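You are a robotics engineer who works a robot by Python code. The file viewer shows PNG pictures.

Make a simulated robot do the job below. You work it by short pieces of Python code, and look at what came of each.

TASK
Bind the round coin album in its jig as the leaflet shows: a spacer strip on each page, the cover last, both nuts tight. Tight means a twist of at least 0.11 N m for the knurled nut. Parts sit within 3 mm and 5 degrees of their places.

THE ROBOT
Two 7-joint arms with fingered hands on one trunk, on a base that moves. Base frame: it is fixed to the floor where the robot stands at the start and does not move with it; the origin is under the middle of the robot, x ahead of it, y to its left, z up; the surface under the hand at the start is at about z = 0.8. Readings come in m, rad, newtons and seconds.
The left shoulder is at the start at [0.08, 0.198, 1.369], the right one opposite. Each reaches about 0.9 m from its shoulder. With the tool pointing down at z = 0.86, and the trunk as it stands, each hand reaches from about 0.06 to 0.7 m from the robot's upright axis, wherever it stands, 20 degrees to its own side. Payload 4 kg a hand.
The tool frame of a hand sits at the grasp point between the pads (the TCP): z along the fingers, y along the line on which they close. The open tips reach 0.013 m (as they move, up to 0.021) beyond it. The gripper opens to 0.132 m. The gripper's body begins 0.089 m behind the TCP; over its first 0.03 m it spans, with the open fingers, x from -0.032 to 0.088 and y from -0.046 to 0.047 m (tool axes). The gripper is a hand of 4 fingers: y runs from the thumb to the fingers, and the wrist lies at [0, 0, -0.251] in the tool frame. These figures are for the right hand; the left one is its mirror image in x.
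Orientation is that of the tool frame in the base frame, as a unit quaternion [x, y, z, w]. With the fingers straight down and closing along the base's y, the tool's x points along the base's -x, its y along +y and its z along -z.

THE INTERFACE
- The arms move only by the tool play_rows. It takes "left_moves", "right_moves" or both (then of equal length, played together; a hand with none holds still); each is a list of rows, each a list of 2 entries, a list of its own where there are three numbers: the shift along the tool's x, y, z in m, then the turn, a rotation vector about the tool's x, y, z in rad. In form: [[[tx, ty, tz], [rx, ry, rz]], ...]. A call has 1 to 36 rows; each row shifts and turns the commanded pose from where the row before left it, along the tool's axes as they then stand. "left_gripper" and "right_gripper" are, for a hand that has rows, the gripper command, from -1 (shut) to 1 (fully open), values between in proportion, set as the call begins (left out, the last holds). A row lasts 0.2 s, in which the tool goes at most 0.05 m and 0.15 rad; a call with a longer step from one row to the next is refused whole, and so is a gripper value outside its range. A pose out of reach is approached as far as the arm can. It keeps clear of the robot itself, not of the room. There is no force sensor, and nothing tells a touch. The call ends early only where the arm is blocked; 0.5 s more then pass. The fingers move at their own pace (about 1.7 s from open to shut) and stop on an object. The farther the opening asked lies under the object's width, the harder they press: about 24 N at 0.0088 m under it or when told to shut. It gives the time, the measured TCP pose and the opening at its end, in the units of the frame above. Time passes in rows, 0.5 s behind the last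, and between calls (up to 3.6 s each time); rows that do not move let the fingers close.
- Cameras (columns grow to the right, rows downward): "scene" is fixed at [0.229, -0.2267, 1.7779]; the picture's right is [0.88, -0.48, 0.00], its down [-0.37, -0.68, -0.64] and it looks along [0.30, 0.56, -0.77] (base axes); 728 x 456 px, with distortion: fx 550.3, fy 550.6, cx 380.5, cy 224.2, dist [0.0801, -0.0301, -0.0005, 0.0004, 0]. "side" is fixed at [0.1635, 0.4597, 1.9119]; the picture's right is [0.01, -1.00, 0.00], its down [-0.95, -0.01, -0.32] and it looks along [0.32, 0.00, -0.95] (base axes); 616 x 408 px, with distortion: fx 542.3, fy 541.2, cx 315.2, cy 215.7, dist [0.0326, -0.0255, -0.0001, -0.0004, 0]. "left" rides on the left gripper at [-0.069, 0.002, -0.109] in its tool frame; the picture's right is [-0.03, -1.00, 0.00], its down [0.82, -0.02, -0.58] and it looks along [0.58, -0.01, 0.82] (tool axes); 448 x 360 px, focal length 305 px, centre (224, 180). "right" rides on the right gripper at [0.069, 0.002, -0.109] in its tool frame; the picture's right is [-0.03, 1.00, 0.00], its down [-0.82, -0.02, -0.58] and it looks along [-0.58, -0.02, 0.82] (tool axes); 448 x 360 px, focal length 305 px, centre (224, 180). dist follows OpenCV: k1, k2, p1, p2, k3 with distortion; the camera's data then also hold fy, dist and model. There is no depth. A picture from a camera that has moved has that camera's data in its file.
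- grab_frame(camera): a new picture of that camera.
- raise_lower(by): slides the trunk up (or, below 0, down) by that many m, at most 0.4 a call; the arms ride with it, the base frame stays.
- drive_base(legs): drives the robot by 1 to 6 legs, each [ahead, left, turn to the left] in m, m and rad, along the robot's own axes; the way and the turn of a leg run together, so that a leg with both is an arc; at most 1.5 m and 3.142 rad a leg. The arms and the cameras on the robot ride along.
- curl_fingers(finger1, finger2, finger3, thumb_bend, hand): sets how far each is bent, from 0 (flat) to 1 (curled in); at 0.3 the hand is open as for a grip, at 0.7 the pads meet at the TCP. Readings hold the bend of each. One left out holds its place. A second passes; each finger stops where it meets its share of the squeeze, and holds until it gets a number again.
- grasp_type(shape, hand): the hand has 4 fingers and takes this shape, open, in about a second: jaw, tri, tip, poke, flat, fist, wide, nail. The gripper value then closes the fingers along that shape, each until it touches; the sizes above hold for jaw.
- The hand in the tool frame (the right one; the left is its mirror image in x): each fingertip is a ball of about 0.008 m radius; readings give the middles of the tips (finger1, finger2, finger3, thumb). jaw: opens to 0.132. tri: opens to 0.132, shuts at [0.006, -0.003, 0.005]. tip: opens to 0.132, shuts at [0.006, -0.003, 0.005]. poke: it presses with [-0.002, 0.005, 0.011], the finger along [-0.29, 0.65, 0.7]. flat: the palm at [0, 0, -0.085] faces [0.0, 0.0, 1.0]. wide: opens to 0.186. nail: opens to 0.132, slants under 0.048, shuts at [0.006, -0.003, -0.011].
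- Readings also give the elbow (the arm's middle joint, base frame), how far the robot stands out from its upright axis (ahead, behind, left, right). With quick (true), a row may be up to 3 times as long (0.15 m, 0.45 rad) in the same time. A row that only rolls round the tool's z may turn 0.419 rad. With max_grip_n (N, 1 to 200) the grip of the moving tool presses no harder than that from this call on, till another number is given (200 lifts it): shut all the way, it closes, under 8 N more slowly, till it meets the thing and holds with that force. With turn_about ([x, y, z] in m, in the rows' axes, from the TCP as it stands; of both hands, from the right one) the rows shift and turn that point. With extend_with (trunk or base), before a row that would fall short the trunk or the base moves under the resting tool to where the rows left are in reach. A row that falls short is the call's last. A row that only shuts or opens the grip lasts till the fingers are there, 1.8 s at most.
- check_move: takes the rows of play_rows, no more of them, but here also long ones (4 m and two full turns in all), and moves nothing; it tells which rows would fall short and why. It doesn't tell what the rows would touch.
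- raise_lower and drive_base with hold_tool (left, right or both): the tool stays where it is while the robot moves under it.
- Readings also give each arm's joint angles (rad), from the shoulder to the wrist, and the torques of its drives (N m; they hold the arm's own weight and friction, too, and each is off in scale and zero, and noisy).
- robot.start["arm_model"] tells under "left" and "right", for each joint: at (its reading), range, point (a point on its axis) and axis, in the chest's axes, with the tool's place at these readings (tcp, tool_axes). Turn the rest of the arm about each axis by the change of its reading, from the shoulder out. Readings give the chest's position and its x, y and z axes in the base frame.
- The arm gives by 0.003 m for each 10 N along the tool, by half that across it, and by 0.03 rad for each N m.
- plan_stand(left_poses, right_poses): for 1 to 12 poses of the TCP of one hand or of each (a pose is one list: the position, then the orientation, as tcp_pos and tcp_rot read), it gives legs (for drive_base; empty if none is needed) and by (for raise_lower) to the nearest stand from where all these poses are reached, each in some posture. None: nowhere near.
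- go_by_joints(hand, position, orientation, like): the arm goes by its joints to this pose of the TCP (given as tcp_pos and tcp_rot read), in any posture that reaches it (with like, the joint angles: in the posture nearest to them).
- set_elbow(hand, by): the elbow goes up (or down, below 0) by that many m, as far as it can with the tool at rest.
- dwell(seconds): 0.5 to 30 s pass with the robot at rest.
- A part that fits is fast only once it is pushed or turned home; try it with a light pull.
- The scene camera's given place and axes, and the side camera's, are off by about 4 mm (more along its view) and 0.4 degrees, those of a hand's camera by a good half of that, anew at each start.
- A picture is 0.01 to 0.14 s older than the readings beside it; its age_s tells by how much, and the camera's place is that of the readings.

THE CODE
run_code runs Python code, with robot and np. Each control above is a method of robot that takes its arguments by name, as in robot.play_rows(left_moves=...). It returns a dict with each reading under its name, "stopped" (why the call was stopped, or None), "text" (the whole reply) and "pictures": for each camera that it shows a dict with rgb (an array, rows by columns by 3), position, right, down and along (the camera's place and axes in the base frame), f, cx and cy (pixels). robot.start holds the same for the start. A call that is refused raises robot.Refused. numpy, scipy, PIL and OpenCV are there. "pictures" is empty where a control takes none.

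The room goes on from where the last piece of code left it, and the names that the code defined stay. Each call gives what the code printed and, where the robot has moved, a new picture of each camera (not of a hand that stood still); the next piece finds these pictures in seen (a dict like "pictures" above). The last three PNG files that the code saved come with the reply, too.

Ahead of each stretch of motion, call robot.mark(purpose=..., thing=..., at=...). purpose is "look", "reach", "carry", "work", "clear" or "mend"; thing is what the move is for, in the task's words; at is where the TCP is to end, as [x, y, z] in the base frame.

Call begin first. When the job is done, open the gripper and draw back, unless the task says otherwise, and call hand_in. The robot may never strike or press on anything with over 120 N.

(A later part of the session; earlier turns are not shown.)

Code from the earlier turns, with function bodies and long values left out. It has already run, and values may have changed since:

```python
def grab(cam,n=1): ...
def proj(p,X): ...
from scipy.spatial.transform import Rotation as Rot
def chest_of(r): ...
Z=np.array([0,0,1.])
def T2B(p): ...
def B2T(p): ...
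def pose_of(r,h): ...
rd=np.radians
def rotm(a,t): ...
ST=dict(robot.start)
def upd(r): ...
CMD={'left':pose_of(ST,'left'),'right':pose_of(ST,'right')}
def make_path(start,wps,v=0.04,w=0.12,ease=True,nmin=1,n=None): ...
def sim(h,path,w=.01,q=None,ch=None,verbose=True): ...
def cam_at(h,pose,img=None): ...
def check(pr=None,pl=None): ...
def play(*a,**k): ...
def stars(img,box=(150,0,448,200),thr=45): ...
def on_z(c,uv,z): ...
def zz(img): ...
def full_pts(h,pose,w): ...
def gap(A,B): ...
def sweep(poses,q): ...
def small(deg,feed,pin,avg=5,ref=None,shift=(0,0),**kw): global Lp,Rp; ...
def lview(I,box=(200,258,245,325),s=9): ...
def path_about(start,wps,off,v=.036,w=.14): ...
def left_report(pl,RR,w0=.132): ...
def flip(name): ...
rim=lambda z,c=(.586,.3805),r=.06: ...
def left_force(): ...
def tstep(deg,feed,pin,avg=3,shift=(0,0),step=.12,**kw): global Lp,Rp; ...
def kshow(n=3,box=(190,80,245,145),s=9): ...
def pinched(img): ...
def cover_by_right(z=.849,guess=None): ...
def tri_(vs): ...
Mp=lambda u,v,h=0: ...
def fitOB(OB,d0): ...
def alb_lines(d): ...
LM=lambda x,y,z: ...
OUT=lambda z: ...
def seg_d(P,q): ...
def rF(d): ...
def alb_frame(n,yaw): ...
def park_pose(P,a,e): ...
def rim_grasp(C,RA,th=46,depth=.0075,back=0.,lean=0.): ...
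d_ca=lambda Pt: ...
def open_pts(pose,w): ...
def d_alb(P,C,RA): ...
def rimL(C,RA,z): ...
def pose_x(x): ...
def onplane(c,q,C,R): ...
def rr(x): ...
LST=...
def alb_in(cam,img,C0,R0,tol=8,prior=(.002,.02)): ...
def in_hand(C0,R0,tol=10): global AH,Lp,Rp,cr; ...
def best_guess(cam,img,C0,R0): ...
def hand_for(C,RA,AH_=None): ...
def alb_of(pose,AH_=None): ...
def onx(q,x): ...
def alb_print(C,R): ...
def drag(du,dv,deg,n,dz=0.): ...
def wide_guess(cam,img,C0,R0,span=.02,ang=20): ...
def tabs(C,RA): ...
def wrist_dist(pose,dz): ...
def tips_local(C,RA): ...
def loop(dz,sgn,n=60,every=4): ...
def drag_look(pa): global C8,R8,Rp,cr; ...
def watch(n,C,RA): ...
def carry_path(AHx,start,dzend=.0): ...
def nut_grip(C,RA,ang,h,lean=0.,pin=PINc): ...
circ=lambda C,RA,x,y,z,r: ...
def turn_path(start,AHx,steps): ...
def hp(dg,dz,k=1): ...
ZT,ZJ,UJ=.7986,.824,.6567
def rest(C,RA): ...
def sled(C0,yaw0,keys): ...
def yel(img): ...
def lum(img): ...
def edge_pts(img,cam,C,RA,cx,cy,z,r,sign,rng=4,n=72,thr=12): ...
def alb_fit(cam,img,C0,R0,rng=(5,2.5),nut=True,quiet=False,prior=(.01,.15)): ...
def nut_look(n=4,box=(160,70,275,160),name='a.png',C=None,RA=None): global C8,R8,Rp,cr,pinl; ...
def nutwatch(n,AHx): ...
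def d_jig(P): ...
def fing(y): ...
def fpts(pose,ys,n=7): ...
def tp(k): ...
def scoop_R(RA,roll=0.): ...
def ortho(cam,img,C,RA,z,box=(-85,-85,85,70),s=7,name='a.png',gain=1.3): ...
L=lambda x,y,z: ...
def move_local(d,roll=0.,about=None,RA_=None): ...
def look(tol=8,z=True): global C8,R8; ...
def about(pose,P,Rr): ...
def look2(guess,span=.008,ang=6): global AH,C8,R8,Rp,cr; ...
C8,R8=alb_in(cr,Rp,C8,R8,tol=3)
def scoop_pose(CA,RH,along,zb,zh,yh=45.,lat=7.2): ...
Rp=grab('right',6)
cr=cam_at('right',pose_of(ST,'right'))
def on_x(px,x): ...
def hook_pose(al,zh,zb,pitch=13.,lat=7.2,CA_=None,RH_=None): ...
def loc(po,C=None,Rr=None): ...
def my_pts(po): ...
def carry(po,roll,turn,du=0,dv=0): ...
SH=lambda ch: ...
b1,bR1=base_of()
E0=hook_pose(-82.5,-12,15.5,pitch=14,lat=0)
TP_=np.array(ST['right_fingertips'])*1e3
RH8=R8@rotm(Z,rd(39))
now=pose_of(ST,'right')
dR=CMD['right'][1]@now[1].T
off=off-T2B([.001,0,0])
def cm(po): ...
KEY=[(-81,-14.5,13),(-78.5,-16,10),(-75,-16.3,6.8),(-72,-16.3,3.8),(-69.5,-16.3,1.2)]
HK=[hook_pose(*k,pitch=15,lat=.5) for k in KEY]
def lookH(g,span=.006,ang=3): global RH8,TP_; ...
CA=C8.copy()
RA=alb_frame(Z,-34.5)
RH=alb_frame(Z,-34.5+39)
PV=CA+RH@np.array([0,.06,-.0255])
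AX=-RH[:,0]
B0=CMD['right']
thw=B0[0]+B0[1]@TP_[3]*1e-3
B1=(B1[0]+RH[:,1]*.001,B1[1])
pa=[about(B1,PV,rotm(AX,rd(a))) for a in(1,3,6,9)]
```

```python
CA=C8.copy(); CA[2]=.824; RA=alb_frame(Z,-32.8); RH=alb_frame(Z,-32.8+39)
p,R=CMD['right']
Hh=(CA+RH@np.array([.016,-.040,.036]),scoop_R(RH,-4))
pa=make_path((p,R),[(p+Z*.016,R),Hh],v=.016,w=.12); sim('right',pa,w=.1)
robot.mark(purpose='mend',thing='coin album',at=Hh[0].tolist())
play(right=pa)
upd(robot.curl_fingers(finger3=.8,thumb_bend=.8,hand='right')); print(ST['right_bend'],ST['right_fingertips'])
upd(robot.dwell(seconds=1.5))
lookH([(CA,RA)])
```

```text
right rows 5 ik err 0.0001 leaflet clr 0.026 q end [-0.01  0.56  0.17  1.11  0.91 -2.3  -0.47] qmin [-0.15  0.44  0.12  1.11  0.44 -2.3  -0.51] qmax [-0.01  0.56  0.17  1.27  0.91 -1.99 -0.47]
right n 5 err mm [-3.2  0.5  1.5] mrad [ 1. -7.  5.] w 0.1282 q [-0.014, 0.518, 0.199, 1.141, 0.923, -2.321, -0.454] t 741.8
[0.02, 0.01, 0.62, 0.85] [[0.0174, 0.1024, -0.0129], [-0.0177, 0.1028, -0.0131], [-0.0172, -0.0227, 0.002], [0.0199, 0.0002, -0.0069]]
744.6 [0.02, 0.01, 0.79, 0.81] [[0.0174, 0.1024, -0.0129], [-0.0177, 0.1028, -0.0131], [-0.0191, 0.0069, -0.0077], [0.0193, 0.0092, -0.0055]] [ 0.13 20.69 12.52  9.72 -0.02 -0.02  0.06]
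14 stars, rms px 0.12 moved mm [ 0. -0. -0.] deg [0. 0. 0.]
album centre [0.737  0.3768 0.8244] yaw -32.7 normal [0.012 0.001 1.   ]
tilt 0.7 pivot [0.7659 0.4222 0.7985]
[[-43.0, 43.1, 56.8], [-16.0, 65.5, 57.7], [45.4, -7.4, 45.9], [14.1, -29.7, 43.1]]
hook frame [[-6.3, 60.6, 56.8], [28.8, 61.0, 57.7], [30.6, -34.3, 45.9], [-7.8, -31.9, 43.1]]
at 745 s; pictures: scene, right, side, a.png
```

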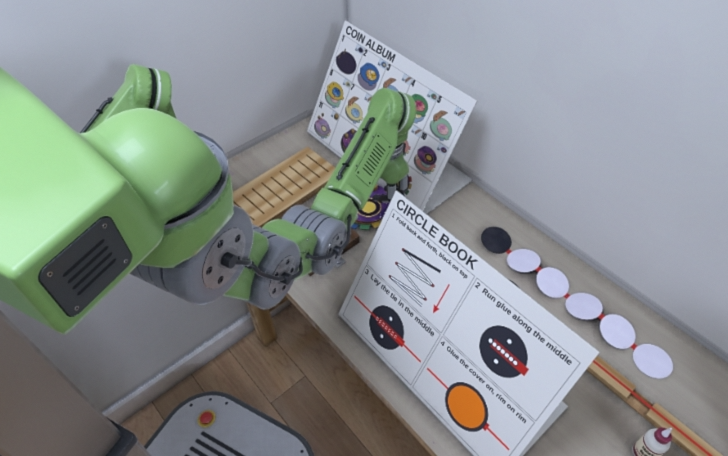

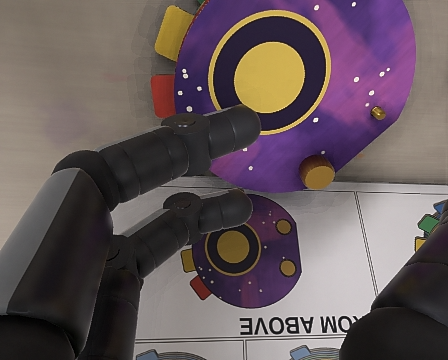

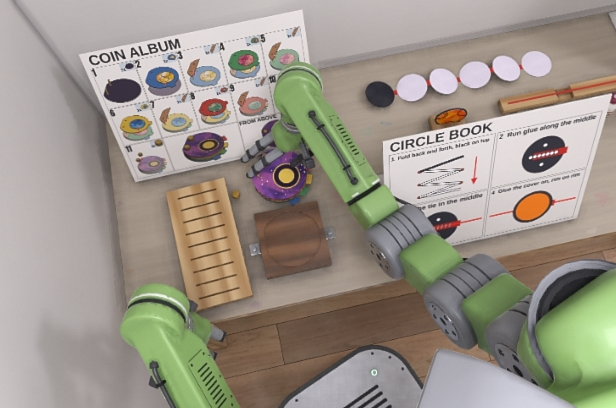

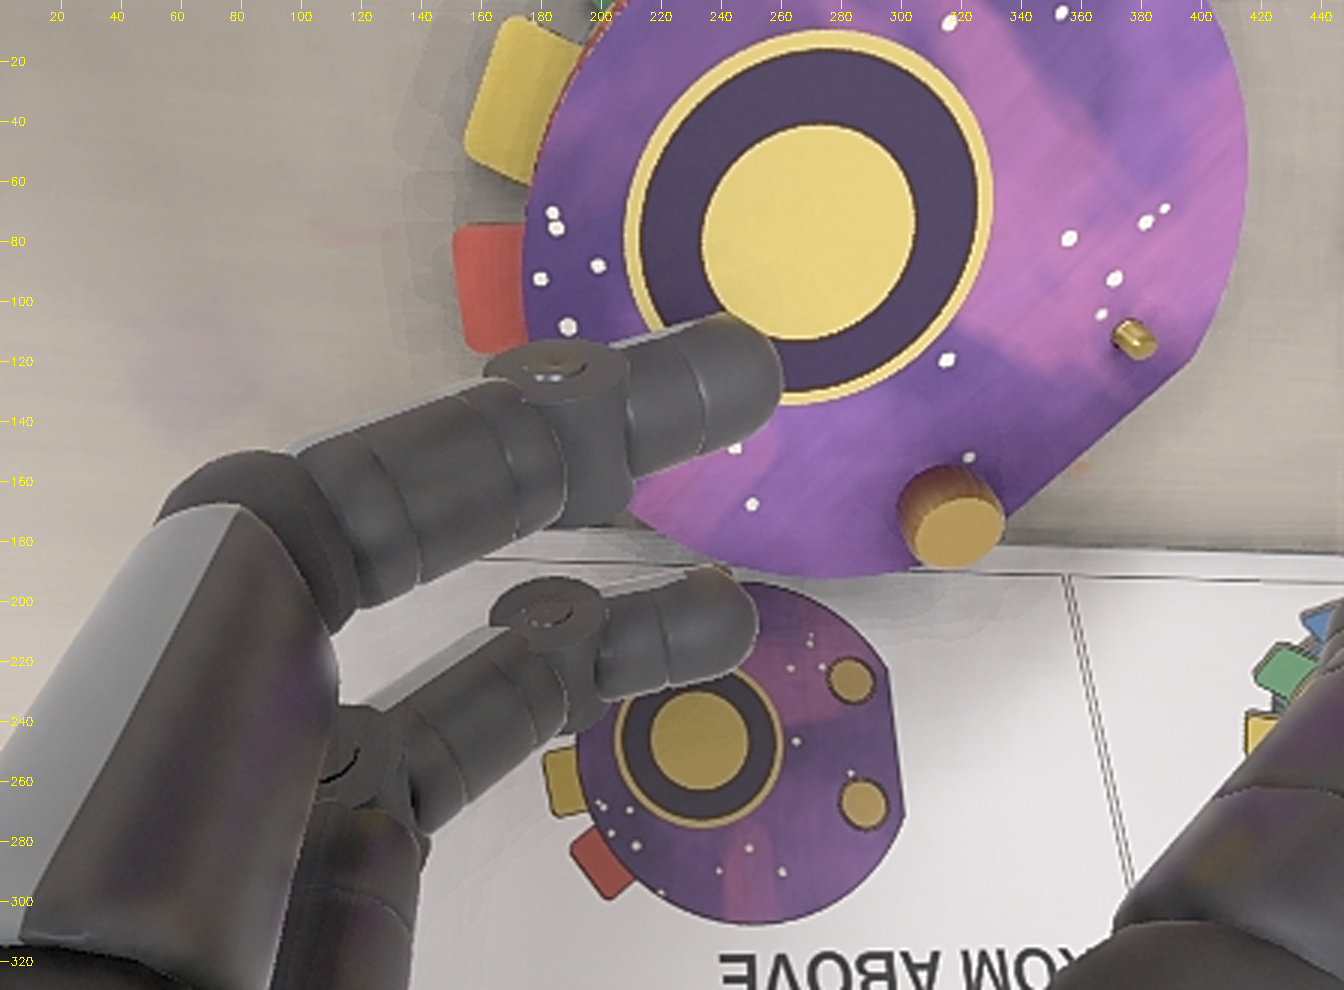

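```python
for off_ in(.008,.009):
    for nm,px,t in(('thumb',(184.5,122),TP_[3]),('f3',(182.5,204),TP_[2])):
        k=on_x(px,t[0]*1e-3+off_); d=t-k; print(nm,np.round(k,1),'len %.1f slant %.1f'%(np.hypot(d[1],d[2]),np.degrees(np.arctan2(d[1],d[2]))))
print('f3 mid hub',on_x((110,254),-.019+.0105))
```

```text
thumb [ 27.3  -9.2 -19. ] len 22.8 slant 53.6
f3 [-11.1 -14.3 -13.9] len 22.1 slant 73.7
thumb [ 28.3  -8.8 -21.3] len 24.0 slant 48.8
f3 [-10.1 -14.  -15.1] len 22.2 slant 70.5
f3 mid hub [ -8.5    -34.681  -42.2796]
at 745 s; pictures: none, as the robot has not moved
```

```python
CA=C8.copy(); CA[2]=.8242; RA=alb_frame(Z,-32.7); RH=alb_frame(Z,-32.7+38)
T3=TP_[2].copy()
def my_pts(po,n=7):
    a,r=fpts(po,[102,102,53,45]); a=a.copy()
    for i0,J in((42,np.array([TP_[2],[-19,-14.2,-14.4],[-19,-34.7,-41],[-18,-33,-88]])),(63,np.array([TP_[3],[19.3,-9,-19.5],[19,-30,-43],[18,-33,-88]]))):
        a[i0:i0+21]=np.array([J[i]+(J[i+1]-J[i])*t for i in range(3) for t in np.linspace(0,1,n)])*1e-3@po[1].T+po[0]
    return a,r
def f3_pose(lat,al,zh,roll=-14,yaw=10,pitch=-5,C=None,RH_=None):
    C=CA if C is None else C; RH_=RH if RH_ is None else RH_
    Ry=rotm(Z,rd(yaw))@RH_; R=rotm(Ry[:,1],rd(-pitch))@scoop_R(Ry,roll)
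    return C+RH_@np.array([lat,al,zh])*1e-3-R@T3*1e-3,R
E=f3_pose(0,-68.5,-16.5); print(loc(E)); a,r=my_pts(E); print('table',np.round((a[[42,48,49,63,69,70],2]-r[[42,48,49,63,69,70]])*1e3-798.7,1))
ch0=chest_of(ST); print('chest',B2T(ch0[0]),'elbow',B2T(np.array(ST['right_elbow'])))
for roll in(-14,-10):
  for pitch in(-5,-12):
    for dz in(0,.05,.1,.15):
        ch=(ch0[0]+Z*dz,ch0[1]); po=f3_pose(0,-81,-16.5,roll=roll,pitch=pitch); Q,cl,w_=sim('right',make_path(CMD['right'],[po]),w=.05,ch=ch,verbose=False)
        print(roll,pitch,dz,'clear %.3f'%cl,'wrist',np.round(B2T(po[0]-po[1][:,2]*.251),3),'dist %.3f'%np.linalg.norm(po[0]-po[1][:,2]*.251-SH(ch)),np.round(Q[-1],2))
```

```text
[[-49.3, 15.6, 14.7], [-14.9, 22.0, 12.0], [-0.0, -68.5, -16.5], [-38.3, -72.4, -14.7]]
table [ 1.   2.4  1.4  2.8 11.9 10.9]
chest [0.1216 0.2965 1.3094] elbow [0.468  0.2092 1.0601]
-14 -5 0 clear -0.027 wrist [0.763 0.233 1.043] dist 0.577 [ 0.15  0.5   0.1   1.09  1.04 -2.24 -0.79]
-14 -5 0.05 clear -0.032 wrist [0.763 0.233 1.043] dist 0.601 [ 0.15  0.57 -0.03  0.98  0.9  -2.   -0.97]
-14 -5 0.1 clear -0.030 wrist [0.763 0.233 1.043] dist 0.629 [ 0.15  0.7  -0.15  0.77  0.76 -1.71 -1.16]
-14 -5 0.15 clear 0.004 wrist [0.763 0.233 1.043] dist 0.660 [ 0.15  0.84 -0.18  0.39  0.63 -1.36 -1.37]
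-14 -12 0 clear -0.034 wrist [0.791 0.241 1.041] dist 0.603 [ 0.15  0.63  0.06  0.91  1.08 -2.3  -0.74]
-14 -12 0.05 clear -0.026 wrist [0.791 0.241 1.041] dist 0.627 [ 0.15  0.74 -0.09  0.76  0.9  -2.01 -0.96]
-14 -12 0.1 clear -0.001 wrist [0.791 0.241 1.041] dist 0.654 [ 0.15  0.9  -0.17  0.41  0.72 -1.64 -1.2 ]
-14 -12 0.15 clear 0.026 wrist [0.791 0.241 1.041] dist 0.683 [ 0.14  1.04 -0.29  0.19  0.6  -1.35 -1.36]
-10 -5 0 clear -0.019 wrist [0.759 0.249 1.047] dist 0.574 [ 0.12  0.49  0.11  1.1   0.98 -2.25 -0.77]
-10 -5 0.05 clear -0.020 wrist [0.759 0.249 1.047] dist 0.599 [ 0.12  0.56 -0.02  1.    0.83 -2.   -0.94]
-10 -5 0.1 clear -0.018 wrist [0.759 0.249 1.047] dist 0.626 [ 0.12  0.68 -0.14  0.8   0.7  -1.72 -1.11]
-10 -5 0.15 clear 0.017 wrist [0.759 0.249 1.047] dist 0.657 [ 0.12  0.95 -0.24  0.26  0.53 -1.25 -1.36]
-10 -12 0 clear -0.022 wrist [0.787 0.257 1.045] dist 0.601 [ 0.11  0.63  0.07  0.92  1.02 -2.31 -0.72]
-10 -12 0.05 clear -0.016 wrist [0.787 0.257 1.045] dist 0.625 [ 0.11  0.73 -0.08  0.78  0.84 -2.02 -0.92]
-10 -12 0.1 clear 0.011 wrist [0.787 0.257 1.045] dist 0.651 [ 0.11  1.02 -0.24  0.28  0.61 -1.52 -1.22]
-10 -12 0.15 clear 0.032 wrist [0.787 0.257 1.045] dist 0.681 [ 0.11  1.04 -0.29  0.19  0.54 -1.35 -1.31]
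at 745 s; pictures: none, as the robot has not moved
```

```python
TABS=[(-129.5,-20.4),(-103.5,-15.3),(-77.8,-10.2),(-52.2,-5.1)]
def d_album(P,C,Rr,parts=False):
    l=(P-C)@Rr*1e3; r=np.hypot(l[:,0],l[:,1])
    def comb(a,b): return np.hypot(np.maximum(a,0),np.maximum(b,0))+np.minimum(np.maximum(a,b),0)
    o=[comb(np.maximum(r-60,l[:,1]-54),np.maximum(l[:,2],-25.5-l[:,2]))]
    for a,z in TABS:
        e=np.array([np.cos(rd(a)),np.sin(rd(a))]); ra=l[:,:2]@e; la=l[:,:2]@[-e[1],e[0]]
        o.append(comb(comb(np.maximum(ra-71.5,55-ra),np.abs(la)-11),np.maximum(l[:,2]-z,z-2.5-l[:,2])))
    o.append(comb(np.hypot(l[:,0]-22.3,l[:,1]-39.6)-9.2,np.maximum(l[:,2]-12,-l[:,2]))); o.append(comb(np.hypot(l[:,0]+21.5,l[:,1]-40.4)-3,np.maximum(l[:,2]-7.5,-l[:,2])))
    return np.array(o)*1e-3 if parts else np.min(o,0)*1e-3
def rep(po,C=None,Rr=None,ch=None):
    C=CA if C is None else C; Rr=RA if Rr is None else Rr
    a,r=my_pts(po); D=d_album(a,C,Rr,True)-r; w=po[0]-po[1][:,2]*.251
    print('body %.1f red %.1f other %.1f | jig %.0f leaflet %.0f table %.1f | wrist %s %.3f'%(D[0].min()*1e3,D[4].min()*1e3,D[[1,2,3,5,6]].min()*1e3,(d_jig(a)-r).min()*1e3,(d_ca(B2T(a))-r).min()*1e3,(a[:,2]-r).min()*1e3-798.7,np.round(B2T(w),3),np.linalg.norm(w-SH(ch or ch0))))
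kw=dict(roll=-8,yaw=95,pitch=-8)
EN=[f3_pose(22,-69,25,**kw),f3_pose(22,-69,-6,**kw),f3_pose(20,-68.5,-16.4,**kw),f3_pose(10,-68.2,-16.6,**kw),f3_pose(2,-68.6,-16.6,**kw)]
for po in EN: rep(po)
print(loc(EN[-1]))
PV=CA+RH@np.array([0,.06,-.0255]); AX=-RH[:,0]
def lifted(th,turn,extra=0.,bias=0.):
    "album pose and hand pose with the hook riding on the album; the hand only shifts, yaws and rolls by extra"
    A=about(about((CA,RA),PV,rotm(AX,rd(th))),PV,rotm(Z,rd(-turn))); Rh=A[1]@RA.T@RH
    ball=A[0]+Rh@np.array([2,-68.6+bias,-17])*1e-3
    R=rotm(Z,rd(-turn))@f3_pose(0,0,0,roll=kw['roll']-extra,yaw=kw['yaw'],pitch=kw['pitch'])[1]
    return A,(ball-R@T3*1e-3,R)
LP=[(2,0,0),(5,0,1),(9,0,3),(14,0,5),(20,0,7),(26,2,8),(30,8,8)]+[(31,t,8) for t in(16,24,32,40,48,56,64)]+[(28,68,8),(24,70,8)]
for k in LP:
    A,po=lifted(*k); t_,j_,P=rest(*A); print(k,np.round(B2T(A[0]),3),'under %.1f'%(-j_*1e3),end=' '); rep(po,*A)
pa=make_path(CMD['right'],[(EN[0][0]+Z*.02,EN[0][1])],v=.02,w=.14)
full=pa+EN+[lifted(*k)[1] for k in LP]; sim('right',pa,w=.05); sim('right',full,w=.05); check(full)
```

```text
body 19.9 red 24.1 other 44.5 | jig 41 leaflet 20 table 42.5 | wrist [0.803 0.332 1.089] 0.617
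body 4.4 red 3.2 other 31.1 | jig 17 leaflet 5 table 11.5 | wrist [0.803 0.332 1.058] 0.628
body 3.4 red 4.8 other 23.6 | jig 12 leaflet 2 table 1.1 | wrist [0.801 0.332 1.048] 0.631
body 0.9 red 0.9 other 20.0 | jig 7 leaflet 11 table 0.9 | wrist [0.791 0.331 1.048] 0.622
body 0.4 red -0.5 other 13.0 | jig 7 leaflet 18 table 0.9 | wrist [0.783 0.33  1.048] 0.615
[[-88.6, -110.2, 6.7], [-92.0, -75.6, 2.1], [2.0, -68.6, -16.6], [2.8, -107.0, -13.1]]
(2, 0, 0) [0.737 0.378 0.826] under 1000.0 body 0.5 red -0.2 other 13.1 | jig 8 leaflet 20 table 5.0 | wrist [0.783 0.331 1.052] 0.614
(5, 0, 1) [0.737 0.379 0.829] under 1000.0 body 0.5 red -0.1 other 13.1 | jig 12 leaflet 22 table 11.7 | wrist [0.787 0.332 1.058] 0.615
(9, 0, 3) [0.737 0.382 0.833] under 1000.0 body 0.5 red 0.3 other 13.1 | jig 21 leaflet 25 table 20.5 | wrist [0.795 0.335 1.065] 0.620
(14, 0, 5) [0.736 0.385 0.838] under 1000.0 body 0.6 red 0.6 other 13.1 | jig 33 leaflet 29 table 31.4 | wrist [0.803 0.339 1.074] 0.625
(20, 0, 7) [0.736 0.389 0.843] under 1000.0 body 0.6 red 0.9 other 13.1 | jig 48 leaflet 34 table 44.0 | wrist [0.81  0.345 1.084] 0.630
(26, 2, 8) [0.734 0.394 0.848] under 1000.0 body 0.6 red 0.9 other 13.1 | jig 62 leaflet 42 table 55.6 | wrist [0.811 0.349 1.095] 0.628
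(30, 8, 8) [0.73  0.397 0.851] under 1000.0 body 0.6 red 0.9 other 13.1 | jig 70 leaflet 56 table 63.3 | wrist [0.801 0.346 1.103] 0.616
(31, 16, 8) [0.724 0.399 0.851] under 10.4 body 0.6 red 0.9 other 13.1 | jig 66 leaflet 69 table 65.2 | wrist [0.788 0.338 1.105] 0.601
(31, 24, 8) [0.719 0.4   0.851] under 9.1 body 0.6 red 0.9 other 13.1 | jig 53 leaflet 82 table 65.2 | wrist [0.774 0.331 1.105] 0.586
(31, 32, 8) [0.714 0.402 0.851] under 3.4 body 0.6 red 0.9 other 13.1 | jig 46 leaflet 96 table 65.2 | wrist [0.759 0.326 1.105] 0.571
(31, 40, 8) [0.71  0.405 0.851] under 2.6 body 0.6 red 0.9 other 13.1 | jig 43 leaflet 109 table 65.2 | wrist [0.743 0.323 1.105] 0.557
(31, 48, 8) [0.705 0.408 0.851] under 2.6 body 0.6 red 0.9 other 13.1 | jig 40 leaflet 123 table 65.2 | wrist [0.728 0.323 1.105] 0.543
(31, 56, 8) [0.702 0.412 0.851] under 4.5 body 0.6 red 0.9 other 13.1 | jig 40 leaflet 136 table 65.2 | wrist [0.712 0.325 1.105] 0.530
(31, 64, 8) [0.699 0.417 0.851] under 8.8 body 0.6 red 0.9 other 13.1 | jig 40 leaflet 148 table 65.2 | wrist [0.696 0.328 1.105] 0.518
(28, 68, 8) [0.695 0.418 0.849] under 6.9 body 0.6 red 0.9 other 13.1 | jig 34 leaflet 154 table 59.5 | wrist [0.686 0.329 1.099] 0.512
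(24, 70, 8) [0.691 0.418 0.846] under 2.5 body 0.6 red 0.9 other 13.1 | jig 26 leaflet 156 table 51.7 | wrist [0.678 0.329 1.091] 0.509
right rows 13 ik err 0.0001 leaflet clr 0.016 q end [-0.01  0.83 -0.04  0.92  0.78 -2.38 -2.09] qmin [-0.01  0.57 -0.04  0.91  0.78 -2.38 -2.09] qmax [ 0.01  0.83  0.17  1.1   0.93 -2.31 -0.53]
right rows 34 ik err 0.0002 leaflet clr 0.016 q end [-0.09  0.05  0.77  1.    1.33 -2.58 -0.51] qmin [-0.09  0.05 -0.17  0.75  0.57 -2.84 -2.28] qmax [ 0.01  0.94  0.79  1.1   1.41 -2.04 -0.51]
every row is in reach
at 745 s; pictures: scene, side
```

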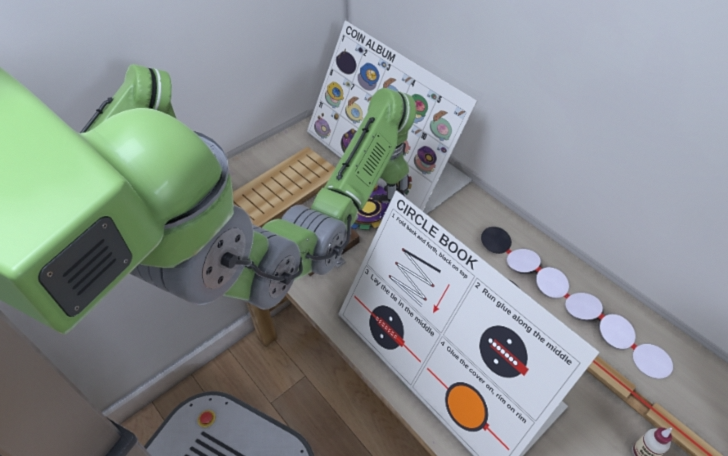

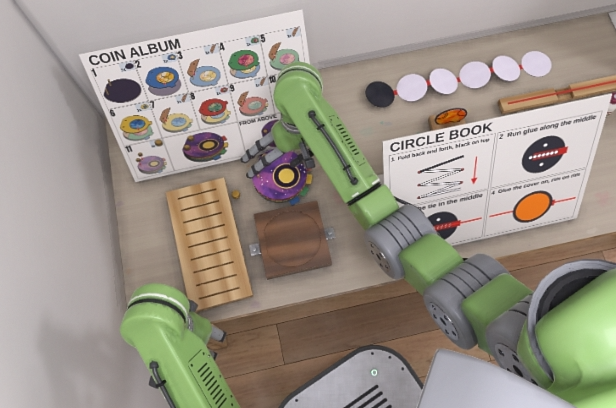

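```python
now=pose_of(ST,'right'); off=CMD['right'][0]-now[0]; dR=CMD['right'][1]@now[1].T; print(np.round(B2T(off)*1e3,1))
E1=f3_pose(21,-71,6,**kw); rep(E1)
pa=make_path(CMD['right'],[cm((E1[0]+Z*.036,E1[1])),cm(E1)],v=.02,w=.145); print(len(pa))
for po in pa[::2]: rep(po)
robot.mark(purpose='mend',thing='coin album',at=E1[0].tolist())
play(right=pa)
def lookF(g,span=.006,ang=3):
    global TP_,RH8
    look2(g,span=span,ang=ang); TP_=np.array(ST['right_fingertips'])*1e3; RH8=R8@rotm(Z,rd(38)); print('hook frame',loc(pose_of(ST,'right'),C8,RH8)); rep(pose_of(ST,'right'),C8,R8)
lookF([(CA,RA)])
```

```text
[ 3.  -0.4 -1.6]
body 7.3 red 7.1 other 34.1 | jig 25 leaflet 12 table 23.5 | wrist [0.802 0.33  1.07 ] 0.622
15
body 34.0 red 42.2 other 43.0 | jig 79 leaflet 47 table 59.5 | wrist [0.763 0.317 1.11 ] 0.569
body 34.5 red 39.6 other 39.2 | jig 66 leaflet 39 table 60.0 | wrist [0.779 0.309 1.11 ] 0.581
body 35.0 red 40.2 other 48.6 | jig 58 leaflet 30 table 60.1 | wrist [0.792 0.306 1.11 ] 0.592
body 35.2 red 43.6 other 56.9 | jig 55 leaflet 24 table 59.5 | wrist [0.802 0.308 1.109] 0.602
body 35.5 red 43.2 other 62.2 | jig 55 leaflet 21 table 58.9 | wrist [0.807 0.313 1.108] 0.609
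body 35.6 red 41.1 other 59.9 | jig 54 leaflet 22 table 58.4 | wrist [0.809 0.321 1.106] 0.613
body 32.6 red 36.6 other 55.5 | jig 54 leaflet 24 table 55.0 | wrist [0.807 0.329 1.102] 0.615
body 8.3 red 8.4 other 36.4 | jig 26 leaflet 8 table 22.0 | wrist [0.807 0.329 1.069] 0.627
right n 15 err mm [-3.2  1.1  0.9] mrad [-4. -4. -2.] w 0.0779 q [0.0, 0.843, -0.077, 0.822, 0.649, -2.182, -2.211] t 748.2
748.2 [0.02, 0.01, 0.8, 0.8] [[0.0174, 0.1024, -0.0129], [-0.0177, 0.1028, -0.0131], [-0.0179, 0.0083, -0.008], [0.0188, 0.0101, -0.007]] [ 0.19 23.94 13.05 10.04 -0.16 -0.25  0.16]
11 stars, rms px 0.08 moved mm [ 0. -0.  0.] deg [-0. -0. -0.]
album centre [0.7371 0.3775 0.8239] yaw -32.8 normal [-0.002 -0.001  1.   ]
tilt 0.1 pivot [0.7664 0.4229 0.7985]
[[14.1, -131.2, 29.5], [-9.8, -106.0, 24.8], [59.9, -44.7, 6.3], [83.2, -72.7, 10.9]]
hook frame [[-69.7, -112.1, 29.5], [-73.0, -77.4, 24.8], [19.7, -72.1, 6.3], [20.8, -108.6, 10.9]]
body 8.0 red 6.5 other 33.5 | jig 24 leaflet 11 table 23.5 | wrist [0.802 0.331 1.07 ] 0.623
at 748 s; pictures: scene, right, side, a.png
```

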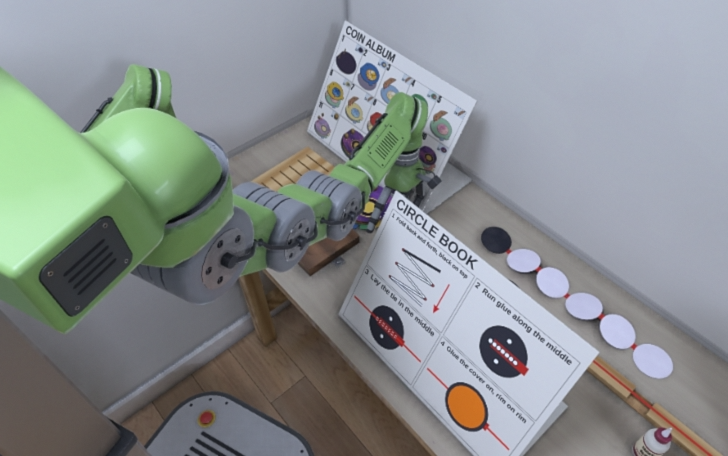

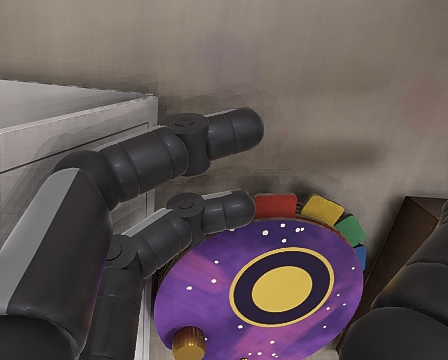

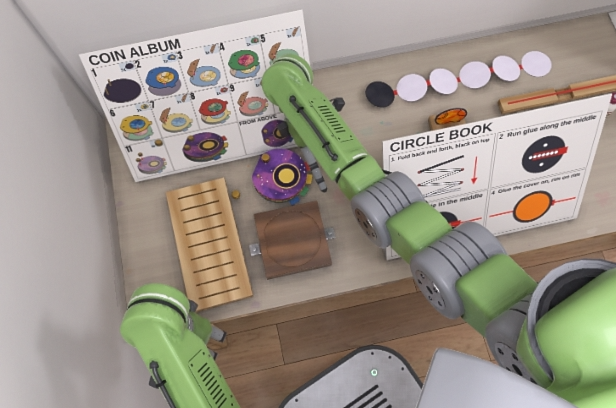

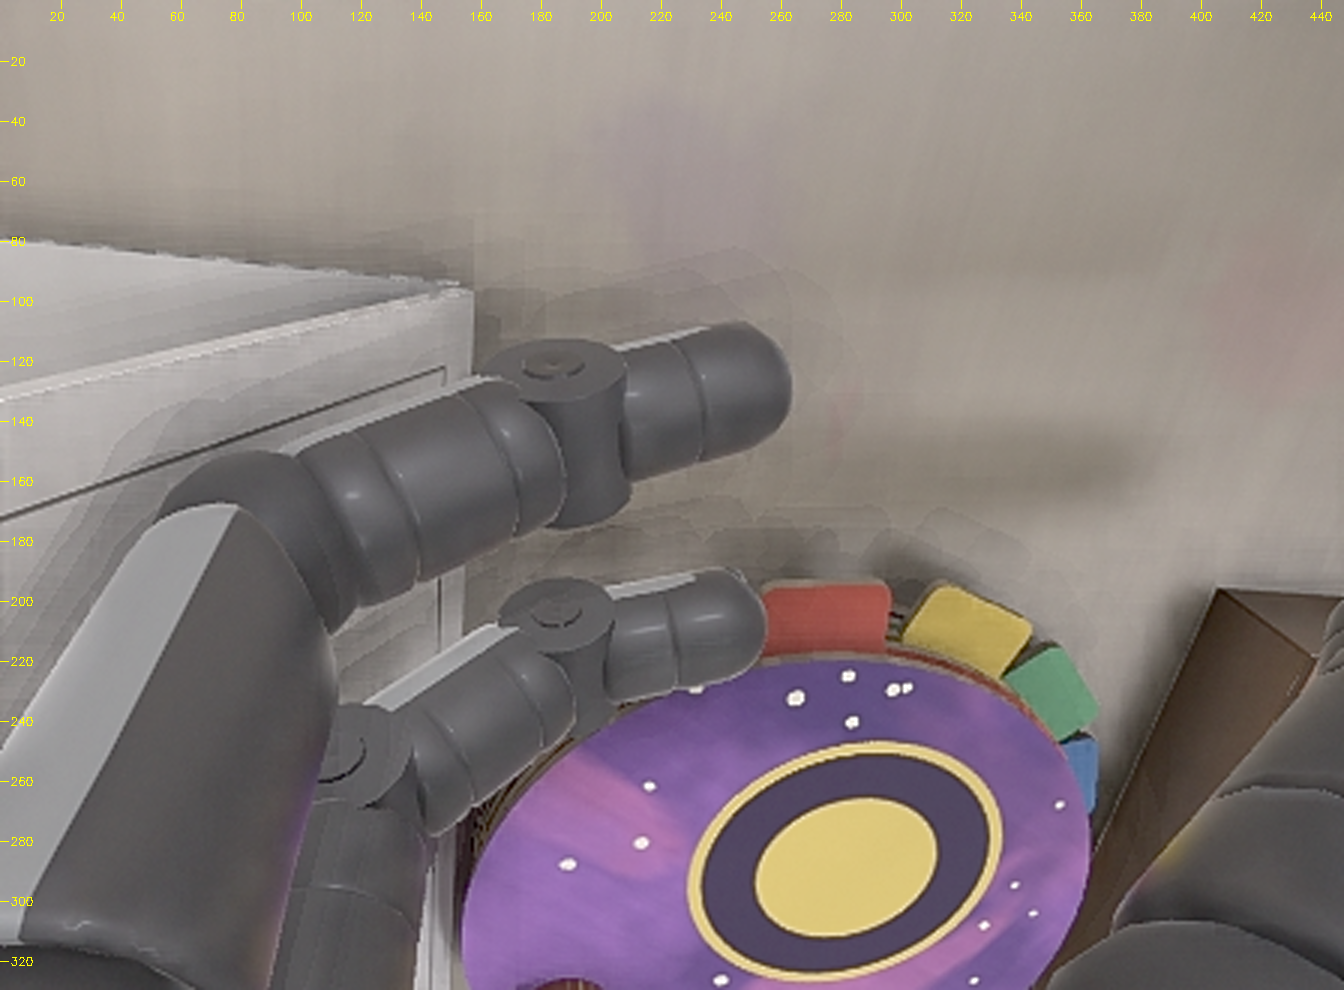

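```python
ortho(cr,Rp,C8,RH8,-5.1,box=(-50,-85,50,-45),s=10,name='b.png')
T3=TP_[2].copy(); CA=C8.copy(); CA[2]=.8240; RA=alb_frame(Z,-32.8); RH=alb_frame(Z,-32.8+38)
now=pose_of(ST,'right'); off=CMD['right'][0]-now[0]; dR=CMD['right'][1]@now[1].T
EN=[f3_pose(20.5,-70,-2,**kw),f3_pose(20,-69.2,-9,**kw),f3_pose(17.5,-68.6,-14.5,**kw),f3_pose(13,-68.4,-16.6,**kw),f3_pose(7,-68.4,-16.7,**kw),f3_pose(1.5,-68.6,-16.7,**kw)]
for po in EN: rep(po)
robot.mark(purpose='mend',thing='coin album',at=EN[-1][0].tolist())
play(right=[cm(po) for po in EN])
lookF([(CA,RA)])
```

```text
body 4.9 red 2.2 other 30.8 | jig 18 leaflet 7 table 15.3 | wrist [0.802 0.332 1.062] 0.627
body 4.0 red 1.3 other 28.4 | jig 14 leaflet 4 table 8.3 | wrist [0.802 0.333 1.055] 0.630
body 2.8 red 1.6 other 24.8 | jig 10 leaflet 4 table 2.8 | wrist [0.799 0.334 1.049] 0.630
body 1.6 red 1.3 other 22.7 | jig 7 leaflet 7 table 0.7 | wrist [0.795 0.333 1.047] 0.627
body 0.7 red 0.6 other 17.4 | jig 5 leaflet 12 table 0.6 | wrist [0.789 0.333 1.047] 0.622
body 0.0 red -0.1 other 12.6 | jig 5 leaflet 17 table 0.6 | wrist [0.783 0.332 1.047] 0.617
right n 6 err mm [-2.3  0.5  1.4] mrad [-1. -8.  5.] w 0.0768 q [-0.014, 0.754, -0.065, 0.901, 0.646, -2.166, -2.215] t 749.7
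749.7 [0.02, 0.01, 0.8, 0.81] [[0.0174, 0.1024, -0.0129], [-0.0177, 0.1028, -0.0131], [-0.0179, 0.0083, -0.008], [0.0179, 0.0118, -0.0086]] [ 0.62 23.66 11.96  9.5  -0.27 -0.16  0.02]
9 stars, rms px 0.09 moved mm [-0.  0. -0.] deg [0. 0. 0.]
album centre [0.7368 0.3765 0.8235] yaw -34.5 normal [0.001 0.007 1.   ]
tilt 0.4 pivot [0.7674 0.4208 0.7976]
[[3.5, -139.5, 5.8], [-21.4, -115.2, 1.4], [45.7, -50.9, -16.1], [68.4, -78.2, -10.4]]
hook frame [[-83.1, -112.1, 5.8], [-87.8, -77.6, 1.4], [4.7, -68.2, -16.1], [5.7, -103.7, -10.4]]
body -0.1 red -0.4 other 15.2 | jig 6 leaflet 17 table 1.1 | wrist [0.783 0.331 1.048] 0.616
at 750 s; pictures: scene, right, side, b.png, a.png
```

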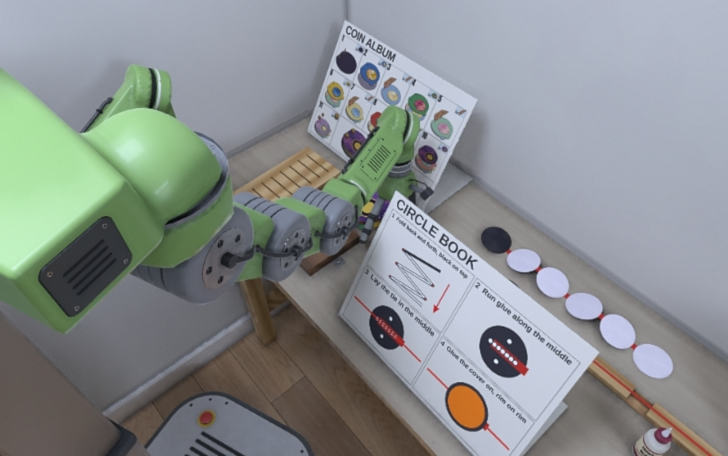

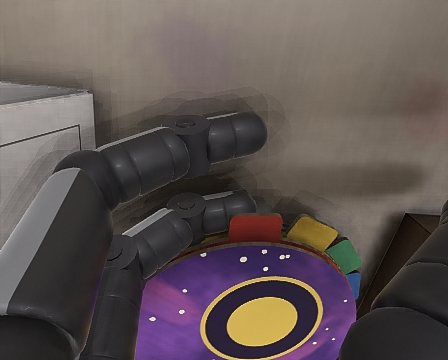

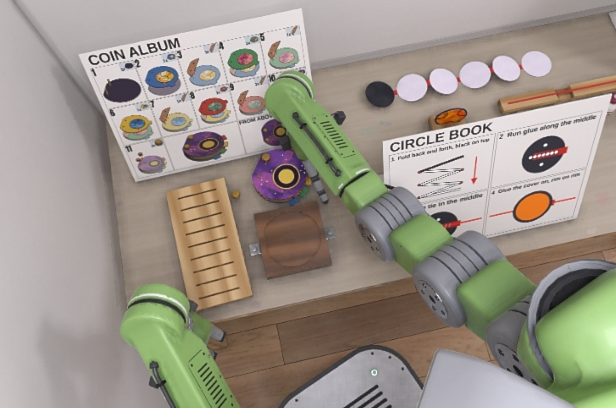

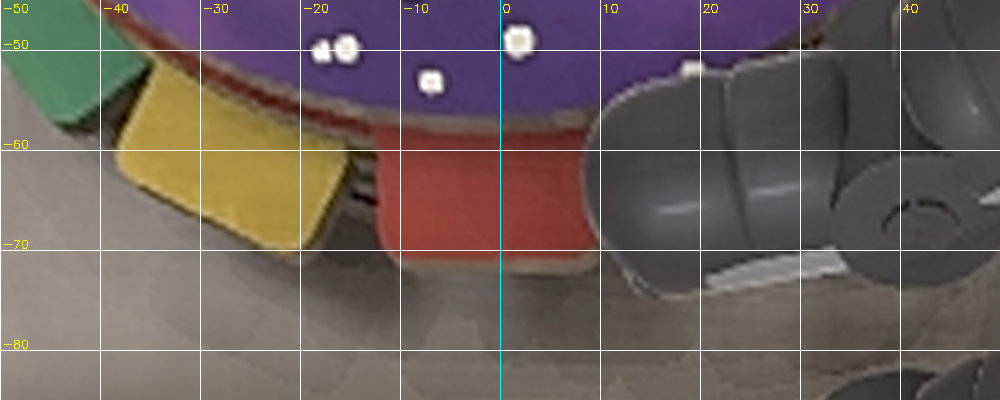

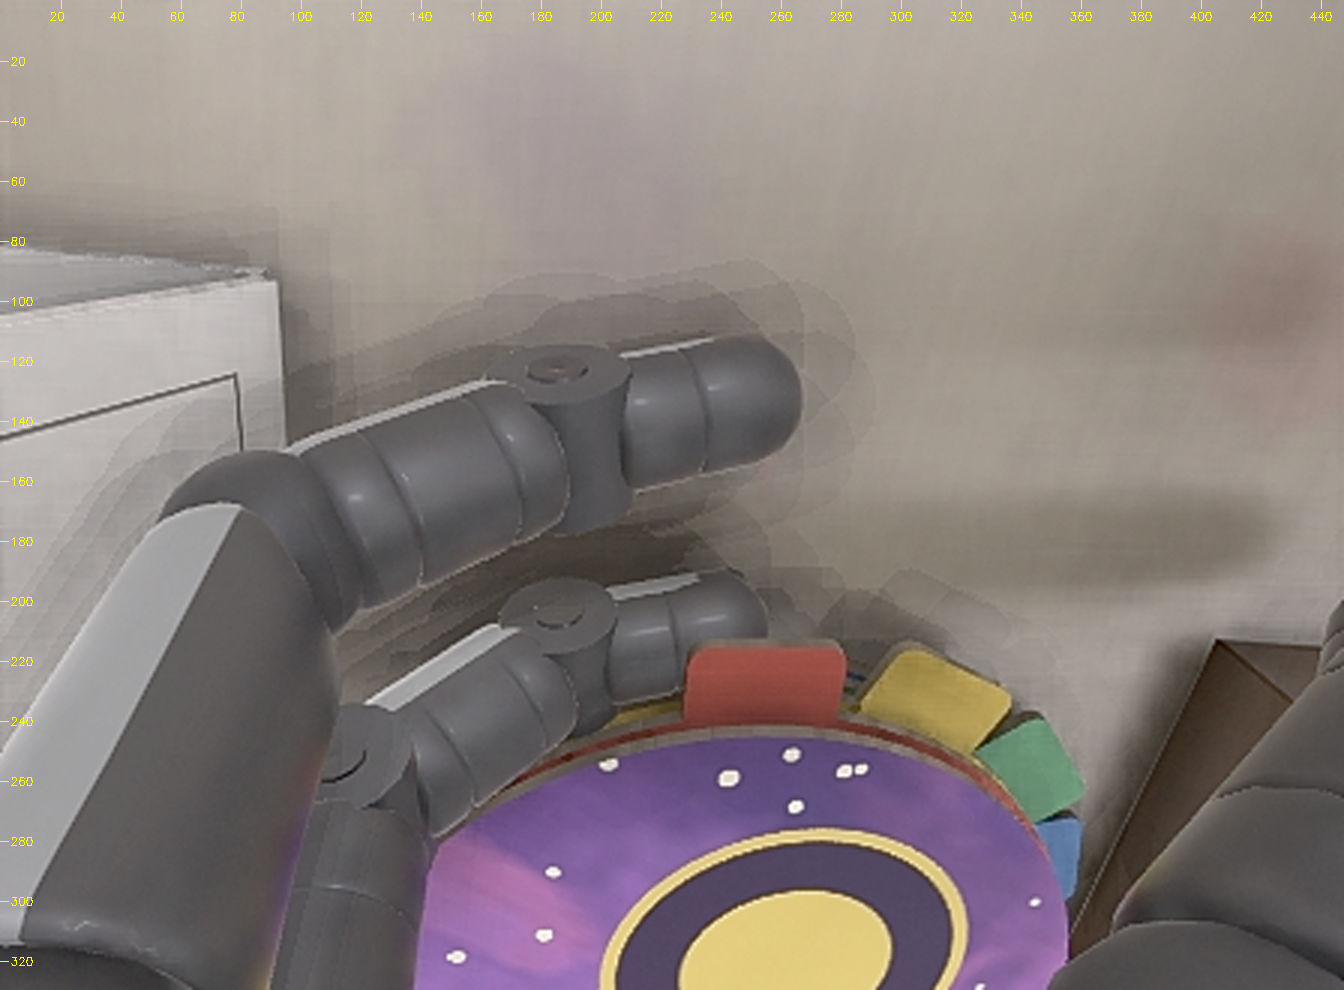

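```python
print('leaflet corner',np.round(B2T(on_z(cr,(93,94),ZT+.002)),4))
CA=C8.copy(); CA[2]=.8238; RA=alb_frame(Z,-34.5); RH=alb_frame(Z,-34.5+38)
now=pose_of(ST,'right'); off=CMD['right'][0]-now[0]; dR=CMD['right'][1]@now[1].T
kw=dict(roll=-13,yaw=96,pitch=-8)
PV=CA+RH@np.array([0,.06,-.0255]); AX=-RH[:,0]
def lifted(th,turn,extra=0.,bias=0.,lat=0.):
    A=about(about((CA,RA),PV,rotm(AX,rd(th))),PV,rotm(Z,rd(-turn))); Rh=A[1]@RA.T@RH
    ball=A[0]+Rh@np.array([lat,-68.2+bias,-16.2])*1e-3
    R=rotm(Z,rd(-turn))@f3_pose(0,0,0,roll=kw['roll']-extra,yaw=kw['yaw'],pitch=kw['pitch'])[1]
    return A,(ball-R@T3*1e-3,R)
pa=[f3_pose(4,-68.3,-16.7,roll=-12,yaw=96,pitch=-8),f3_pose(-.5,-68.4,-16.7,**kw)]
for po in pa: rep(po)
LP=[(1,0,0,.2),(3,0,1,.5),(6,0,2,.7),(9,0,2,.8)]
pa+=[lifted(*k)[1] for k in LP]; rep(pa[-1],*lifted(*LP[-1])[0]); sim('right',pa,w=.05)
robot.mark(purpose='mend',thing='coin album',at=pa[-1][0].tolist())
play(right=[cm(po) for po in pa])
lookF([(CA,RA),lifted(*LP[-1])[0]])
```

```text
leaflet corner [0.8052 0.2685 0.8006]
body 0.1 red 0.7 other 14.7 | jig 6 leaflet 13 table 0.4 | wrist [0.8   0.333 1.043] 0.633
body -0.5 red 0.6 other 10.8 | jig 7 leaflet 16 table 0.4 | wrist [0.8   0.333 1.042] 0.633
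body -1.3 red 0.3 other 10.7 | jig 25 leaflet 24 table 19.9 | wrist [0.808 0.338 1.06 ] 0.635
right rows 6 ik err 0.0002 leaflet clr 0.018 q end [-0.01  0.94 -0.11  0.67  0.7  -2.21 -2.15] qmin [-0.01  0.9  -0.13  0.64  0.62 -2.21 -2.22] qmax [-0.01  0.95 -0.11  0.7   0.7  -2.11 -2.15]
right n 6 err mm [-2.5  0.2 -0.4] mrad [-1. -5. -0.] w 0.0774 q [-0.01, 0.906, -0.091, 0.691, 0.721, -2.244, -2.135] t 752.5
752.5 [0.02, 0.01, 0.8, 0.8] [[0.0174, 0.1024, -0.0129], [-0.0177, 0.1028, -0.0131], [-0.0179, 0.0083, -0.008], [0.0179, 0.0101, -0.0075]] [ 0.34 24.8  13.01  9.48 -0.26 -0.34 -0.02]
10 stars, rms px 0.16 moved mm [ 0. -0.  0.] deg [-0. -0. -0.]
album centre [0.7401 0.3818 0.8304] yaw -30.9 normal [-0.019  0.132  0.991]
tilt 7.6 pivot [0.7686 0.4243 0.7996]
[[-9.6, -143.3, 15.4], [-32.6, -116.8, 15.5], [35.8, -58.5, -13.9], [57.6, -87.0, -13.8]]
hook frame [[-95.8, -107.0, 15.4], [-97.7, -72.0, 15.5], [-7.8, -68.1, -13.9], [-8.2, -104.0, -13.8]]
body -1.2 red -1.9 other 3.7 | jig 24 leaflet 23 table 18.0 | wrist [0.809 0.338 1.058] 0.636
at 753 s; pictures: scene, right, side, a.png
```

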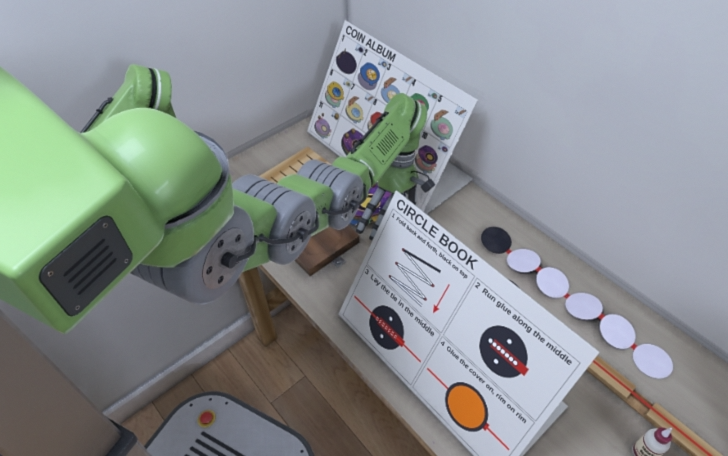

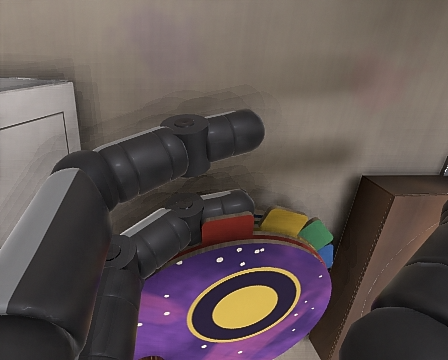

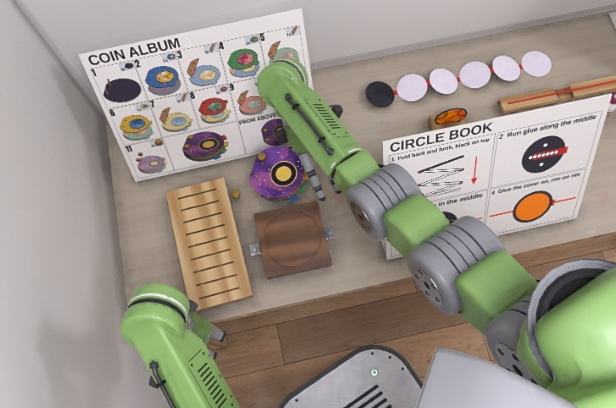

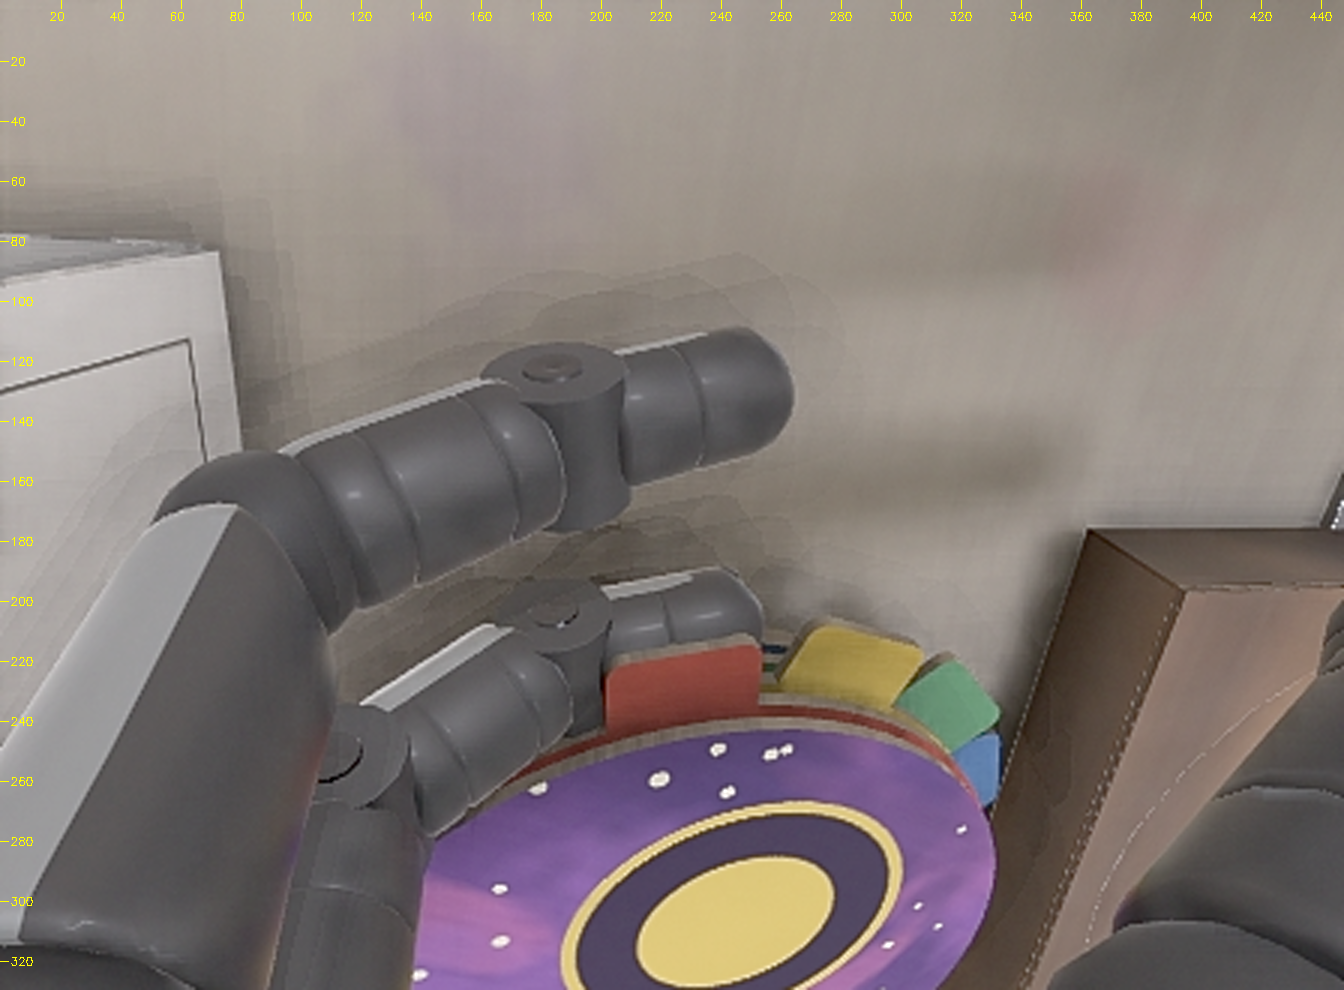

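```python
import io,contextlib
def quick_fit(C,Rr,tols=(14,8,4,3)):
    img=grab('right',1); cam=cam_at('right',pose_of(ST,'right'))
    with contextlib.redirect_stdout(io.StringIO()):
        for tol in tols: C,Rr=alb_in(cam,img,C,Rr,tol=tol,prior=(.005,.15))
    S=stars(img); n=int((np.linalg.norm(proj(cam,C+LST@Rr.T)[:,None]-S[None],axis=2).min(1)<.7).sum())
    p,R=pose_of(ST,'right'); b=((p+R@np.array(ST['right_fingertips'])[2]-C)@(Rr@rotm(Z,rd(38))))*1e3
    print('stars',n,'centre',np.round(B2T(C),4),'tilt %.1f'%np.degrees(np.arccos(Rr[2,2])),'ball',np.round(b,1)); return C,Rr,n,b
C9,R9,n,b=quick_fit(C8,R8)
assert n>=7 and b[1]>-70.5 and b[2]<-11
nrm=R9[:,2]; dn=np.r_[nrm[:2],0]; dn/=np.linalg.norm(dn); th0=np.degrees(np.arccos(nrm[2])); AX=np.cross(Z,dn)
e=dn-nrm*(dn@nrm); e/=np.linalg.norm(e); PV=C9+e*.06-nrm*.0255; hd0=np.degrees(np.arctan2(*B2T(-dn)[1::-1]))%360; print('pivot',np.round(B2T(PV),4),'heading',hd0)
B0=CMD['right']; ball0=B0[0]+B0[1]@T3*1e-3
def go(th,turn,bias=1.,unroll=2.):
    Rr=rotm(Z,rd(-turn))@rotm(AX,rd(th-th0)); A=about((C9,R9),PV,Rr)
    ball=PV+Rr@(ball0+e*bias*1e-3-PV); R=rotm(Z,rd(-turn))@B0[1]@Rot.from_rotvec([rd(unroll),0,0]).as_matrix()
    return A,(ball-R@T3*1e-3,R)
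L1=[(10,0,.2,.5),(14,0,.4,1),(19,0,.6,1.5),(24,0,.8,2),(28,1,1,2),(31,4,1,2)]
tn=hd0-208
L2=[(31.5,t,1,2) for t in np.linspace(4,tn-8,9)[1:]]+[(30,tn-3,1,2),(27.5,tn,1,2),(25,tn,1,2)]
assert go(20,0)[1][0][2]>B0[0][2]+.015
print('underside',[round(-rest(*go(*k)[0])[1]*1e3,1) for k in L2])
robot.mark(purpose='mend',thing='coin album',at=go(*L2[-1])[1][0].tolist())
play(right=[go(*k)[1] for k in L1])
C8,R8,n,b=quick_fit(*go(*L1[-1])[0])
if n>=6 and b[1]>-70.5 and b[2]<-11 and B2T(C8)[0]>.724:
    play(right=[go(*k)[1] for k in L2]); C8,R8,n,b=quick_fit(*go(*L2[-1])[0])
```

```text
stars 10 centre [0.7396 0.3817 0.8303] tilt 8.0 ball [ -8.1 -67.9 -14.2]
pivot [0.7301 0.4368 0.7967] heading 279.71581278524064
underside [1000.0, np.float64(7.5), np.float64(7.5), np.float64(1.4), np.float64(-0.2), np.float64(-0.2), np.float64(0.4), np.float64(4.6), np.float64(5.5), np.float64(3.5), np.float64(0.3)]
right n 6 err mm [-3.5  0.7  1.1] mrad [-3. -6.  3.] w 0.0774 q [-0.049, 0.738, 0.11, 0.878, 1.012, -2.621, -1.766] t 758.2
stars 5 centre [0.7329 0.3877 0.8469] tilt 47.6 ball [-14.1 -55.4 -17.9]
at 758 s; pictures: scene, right, side
```

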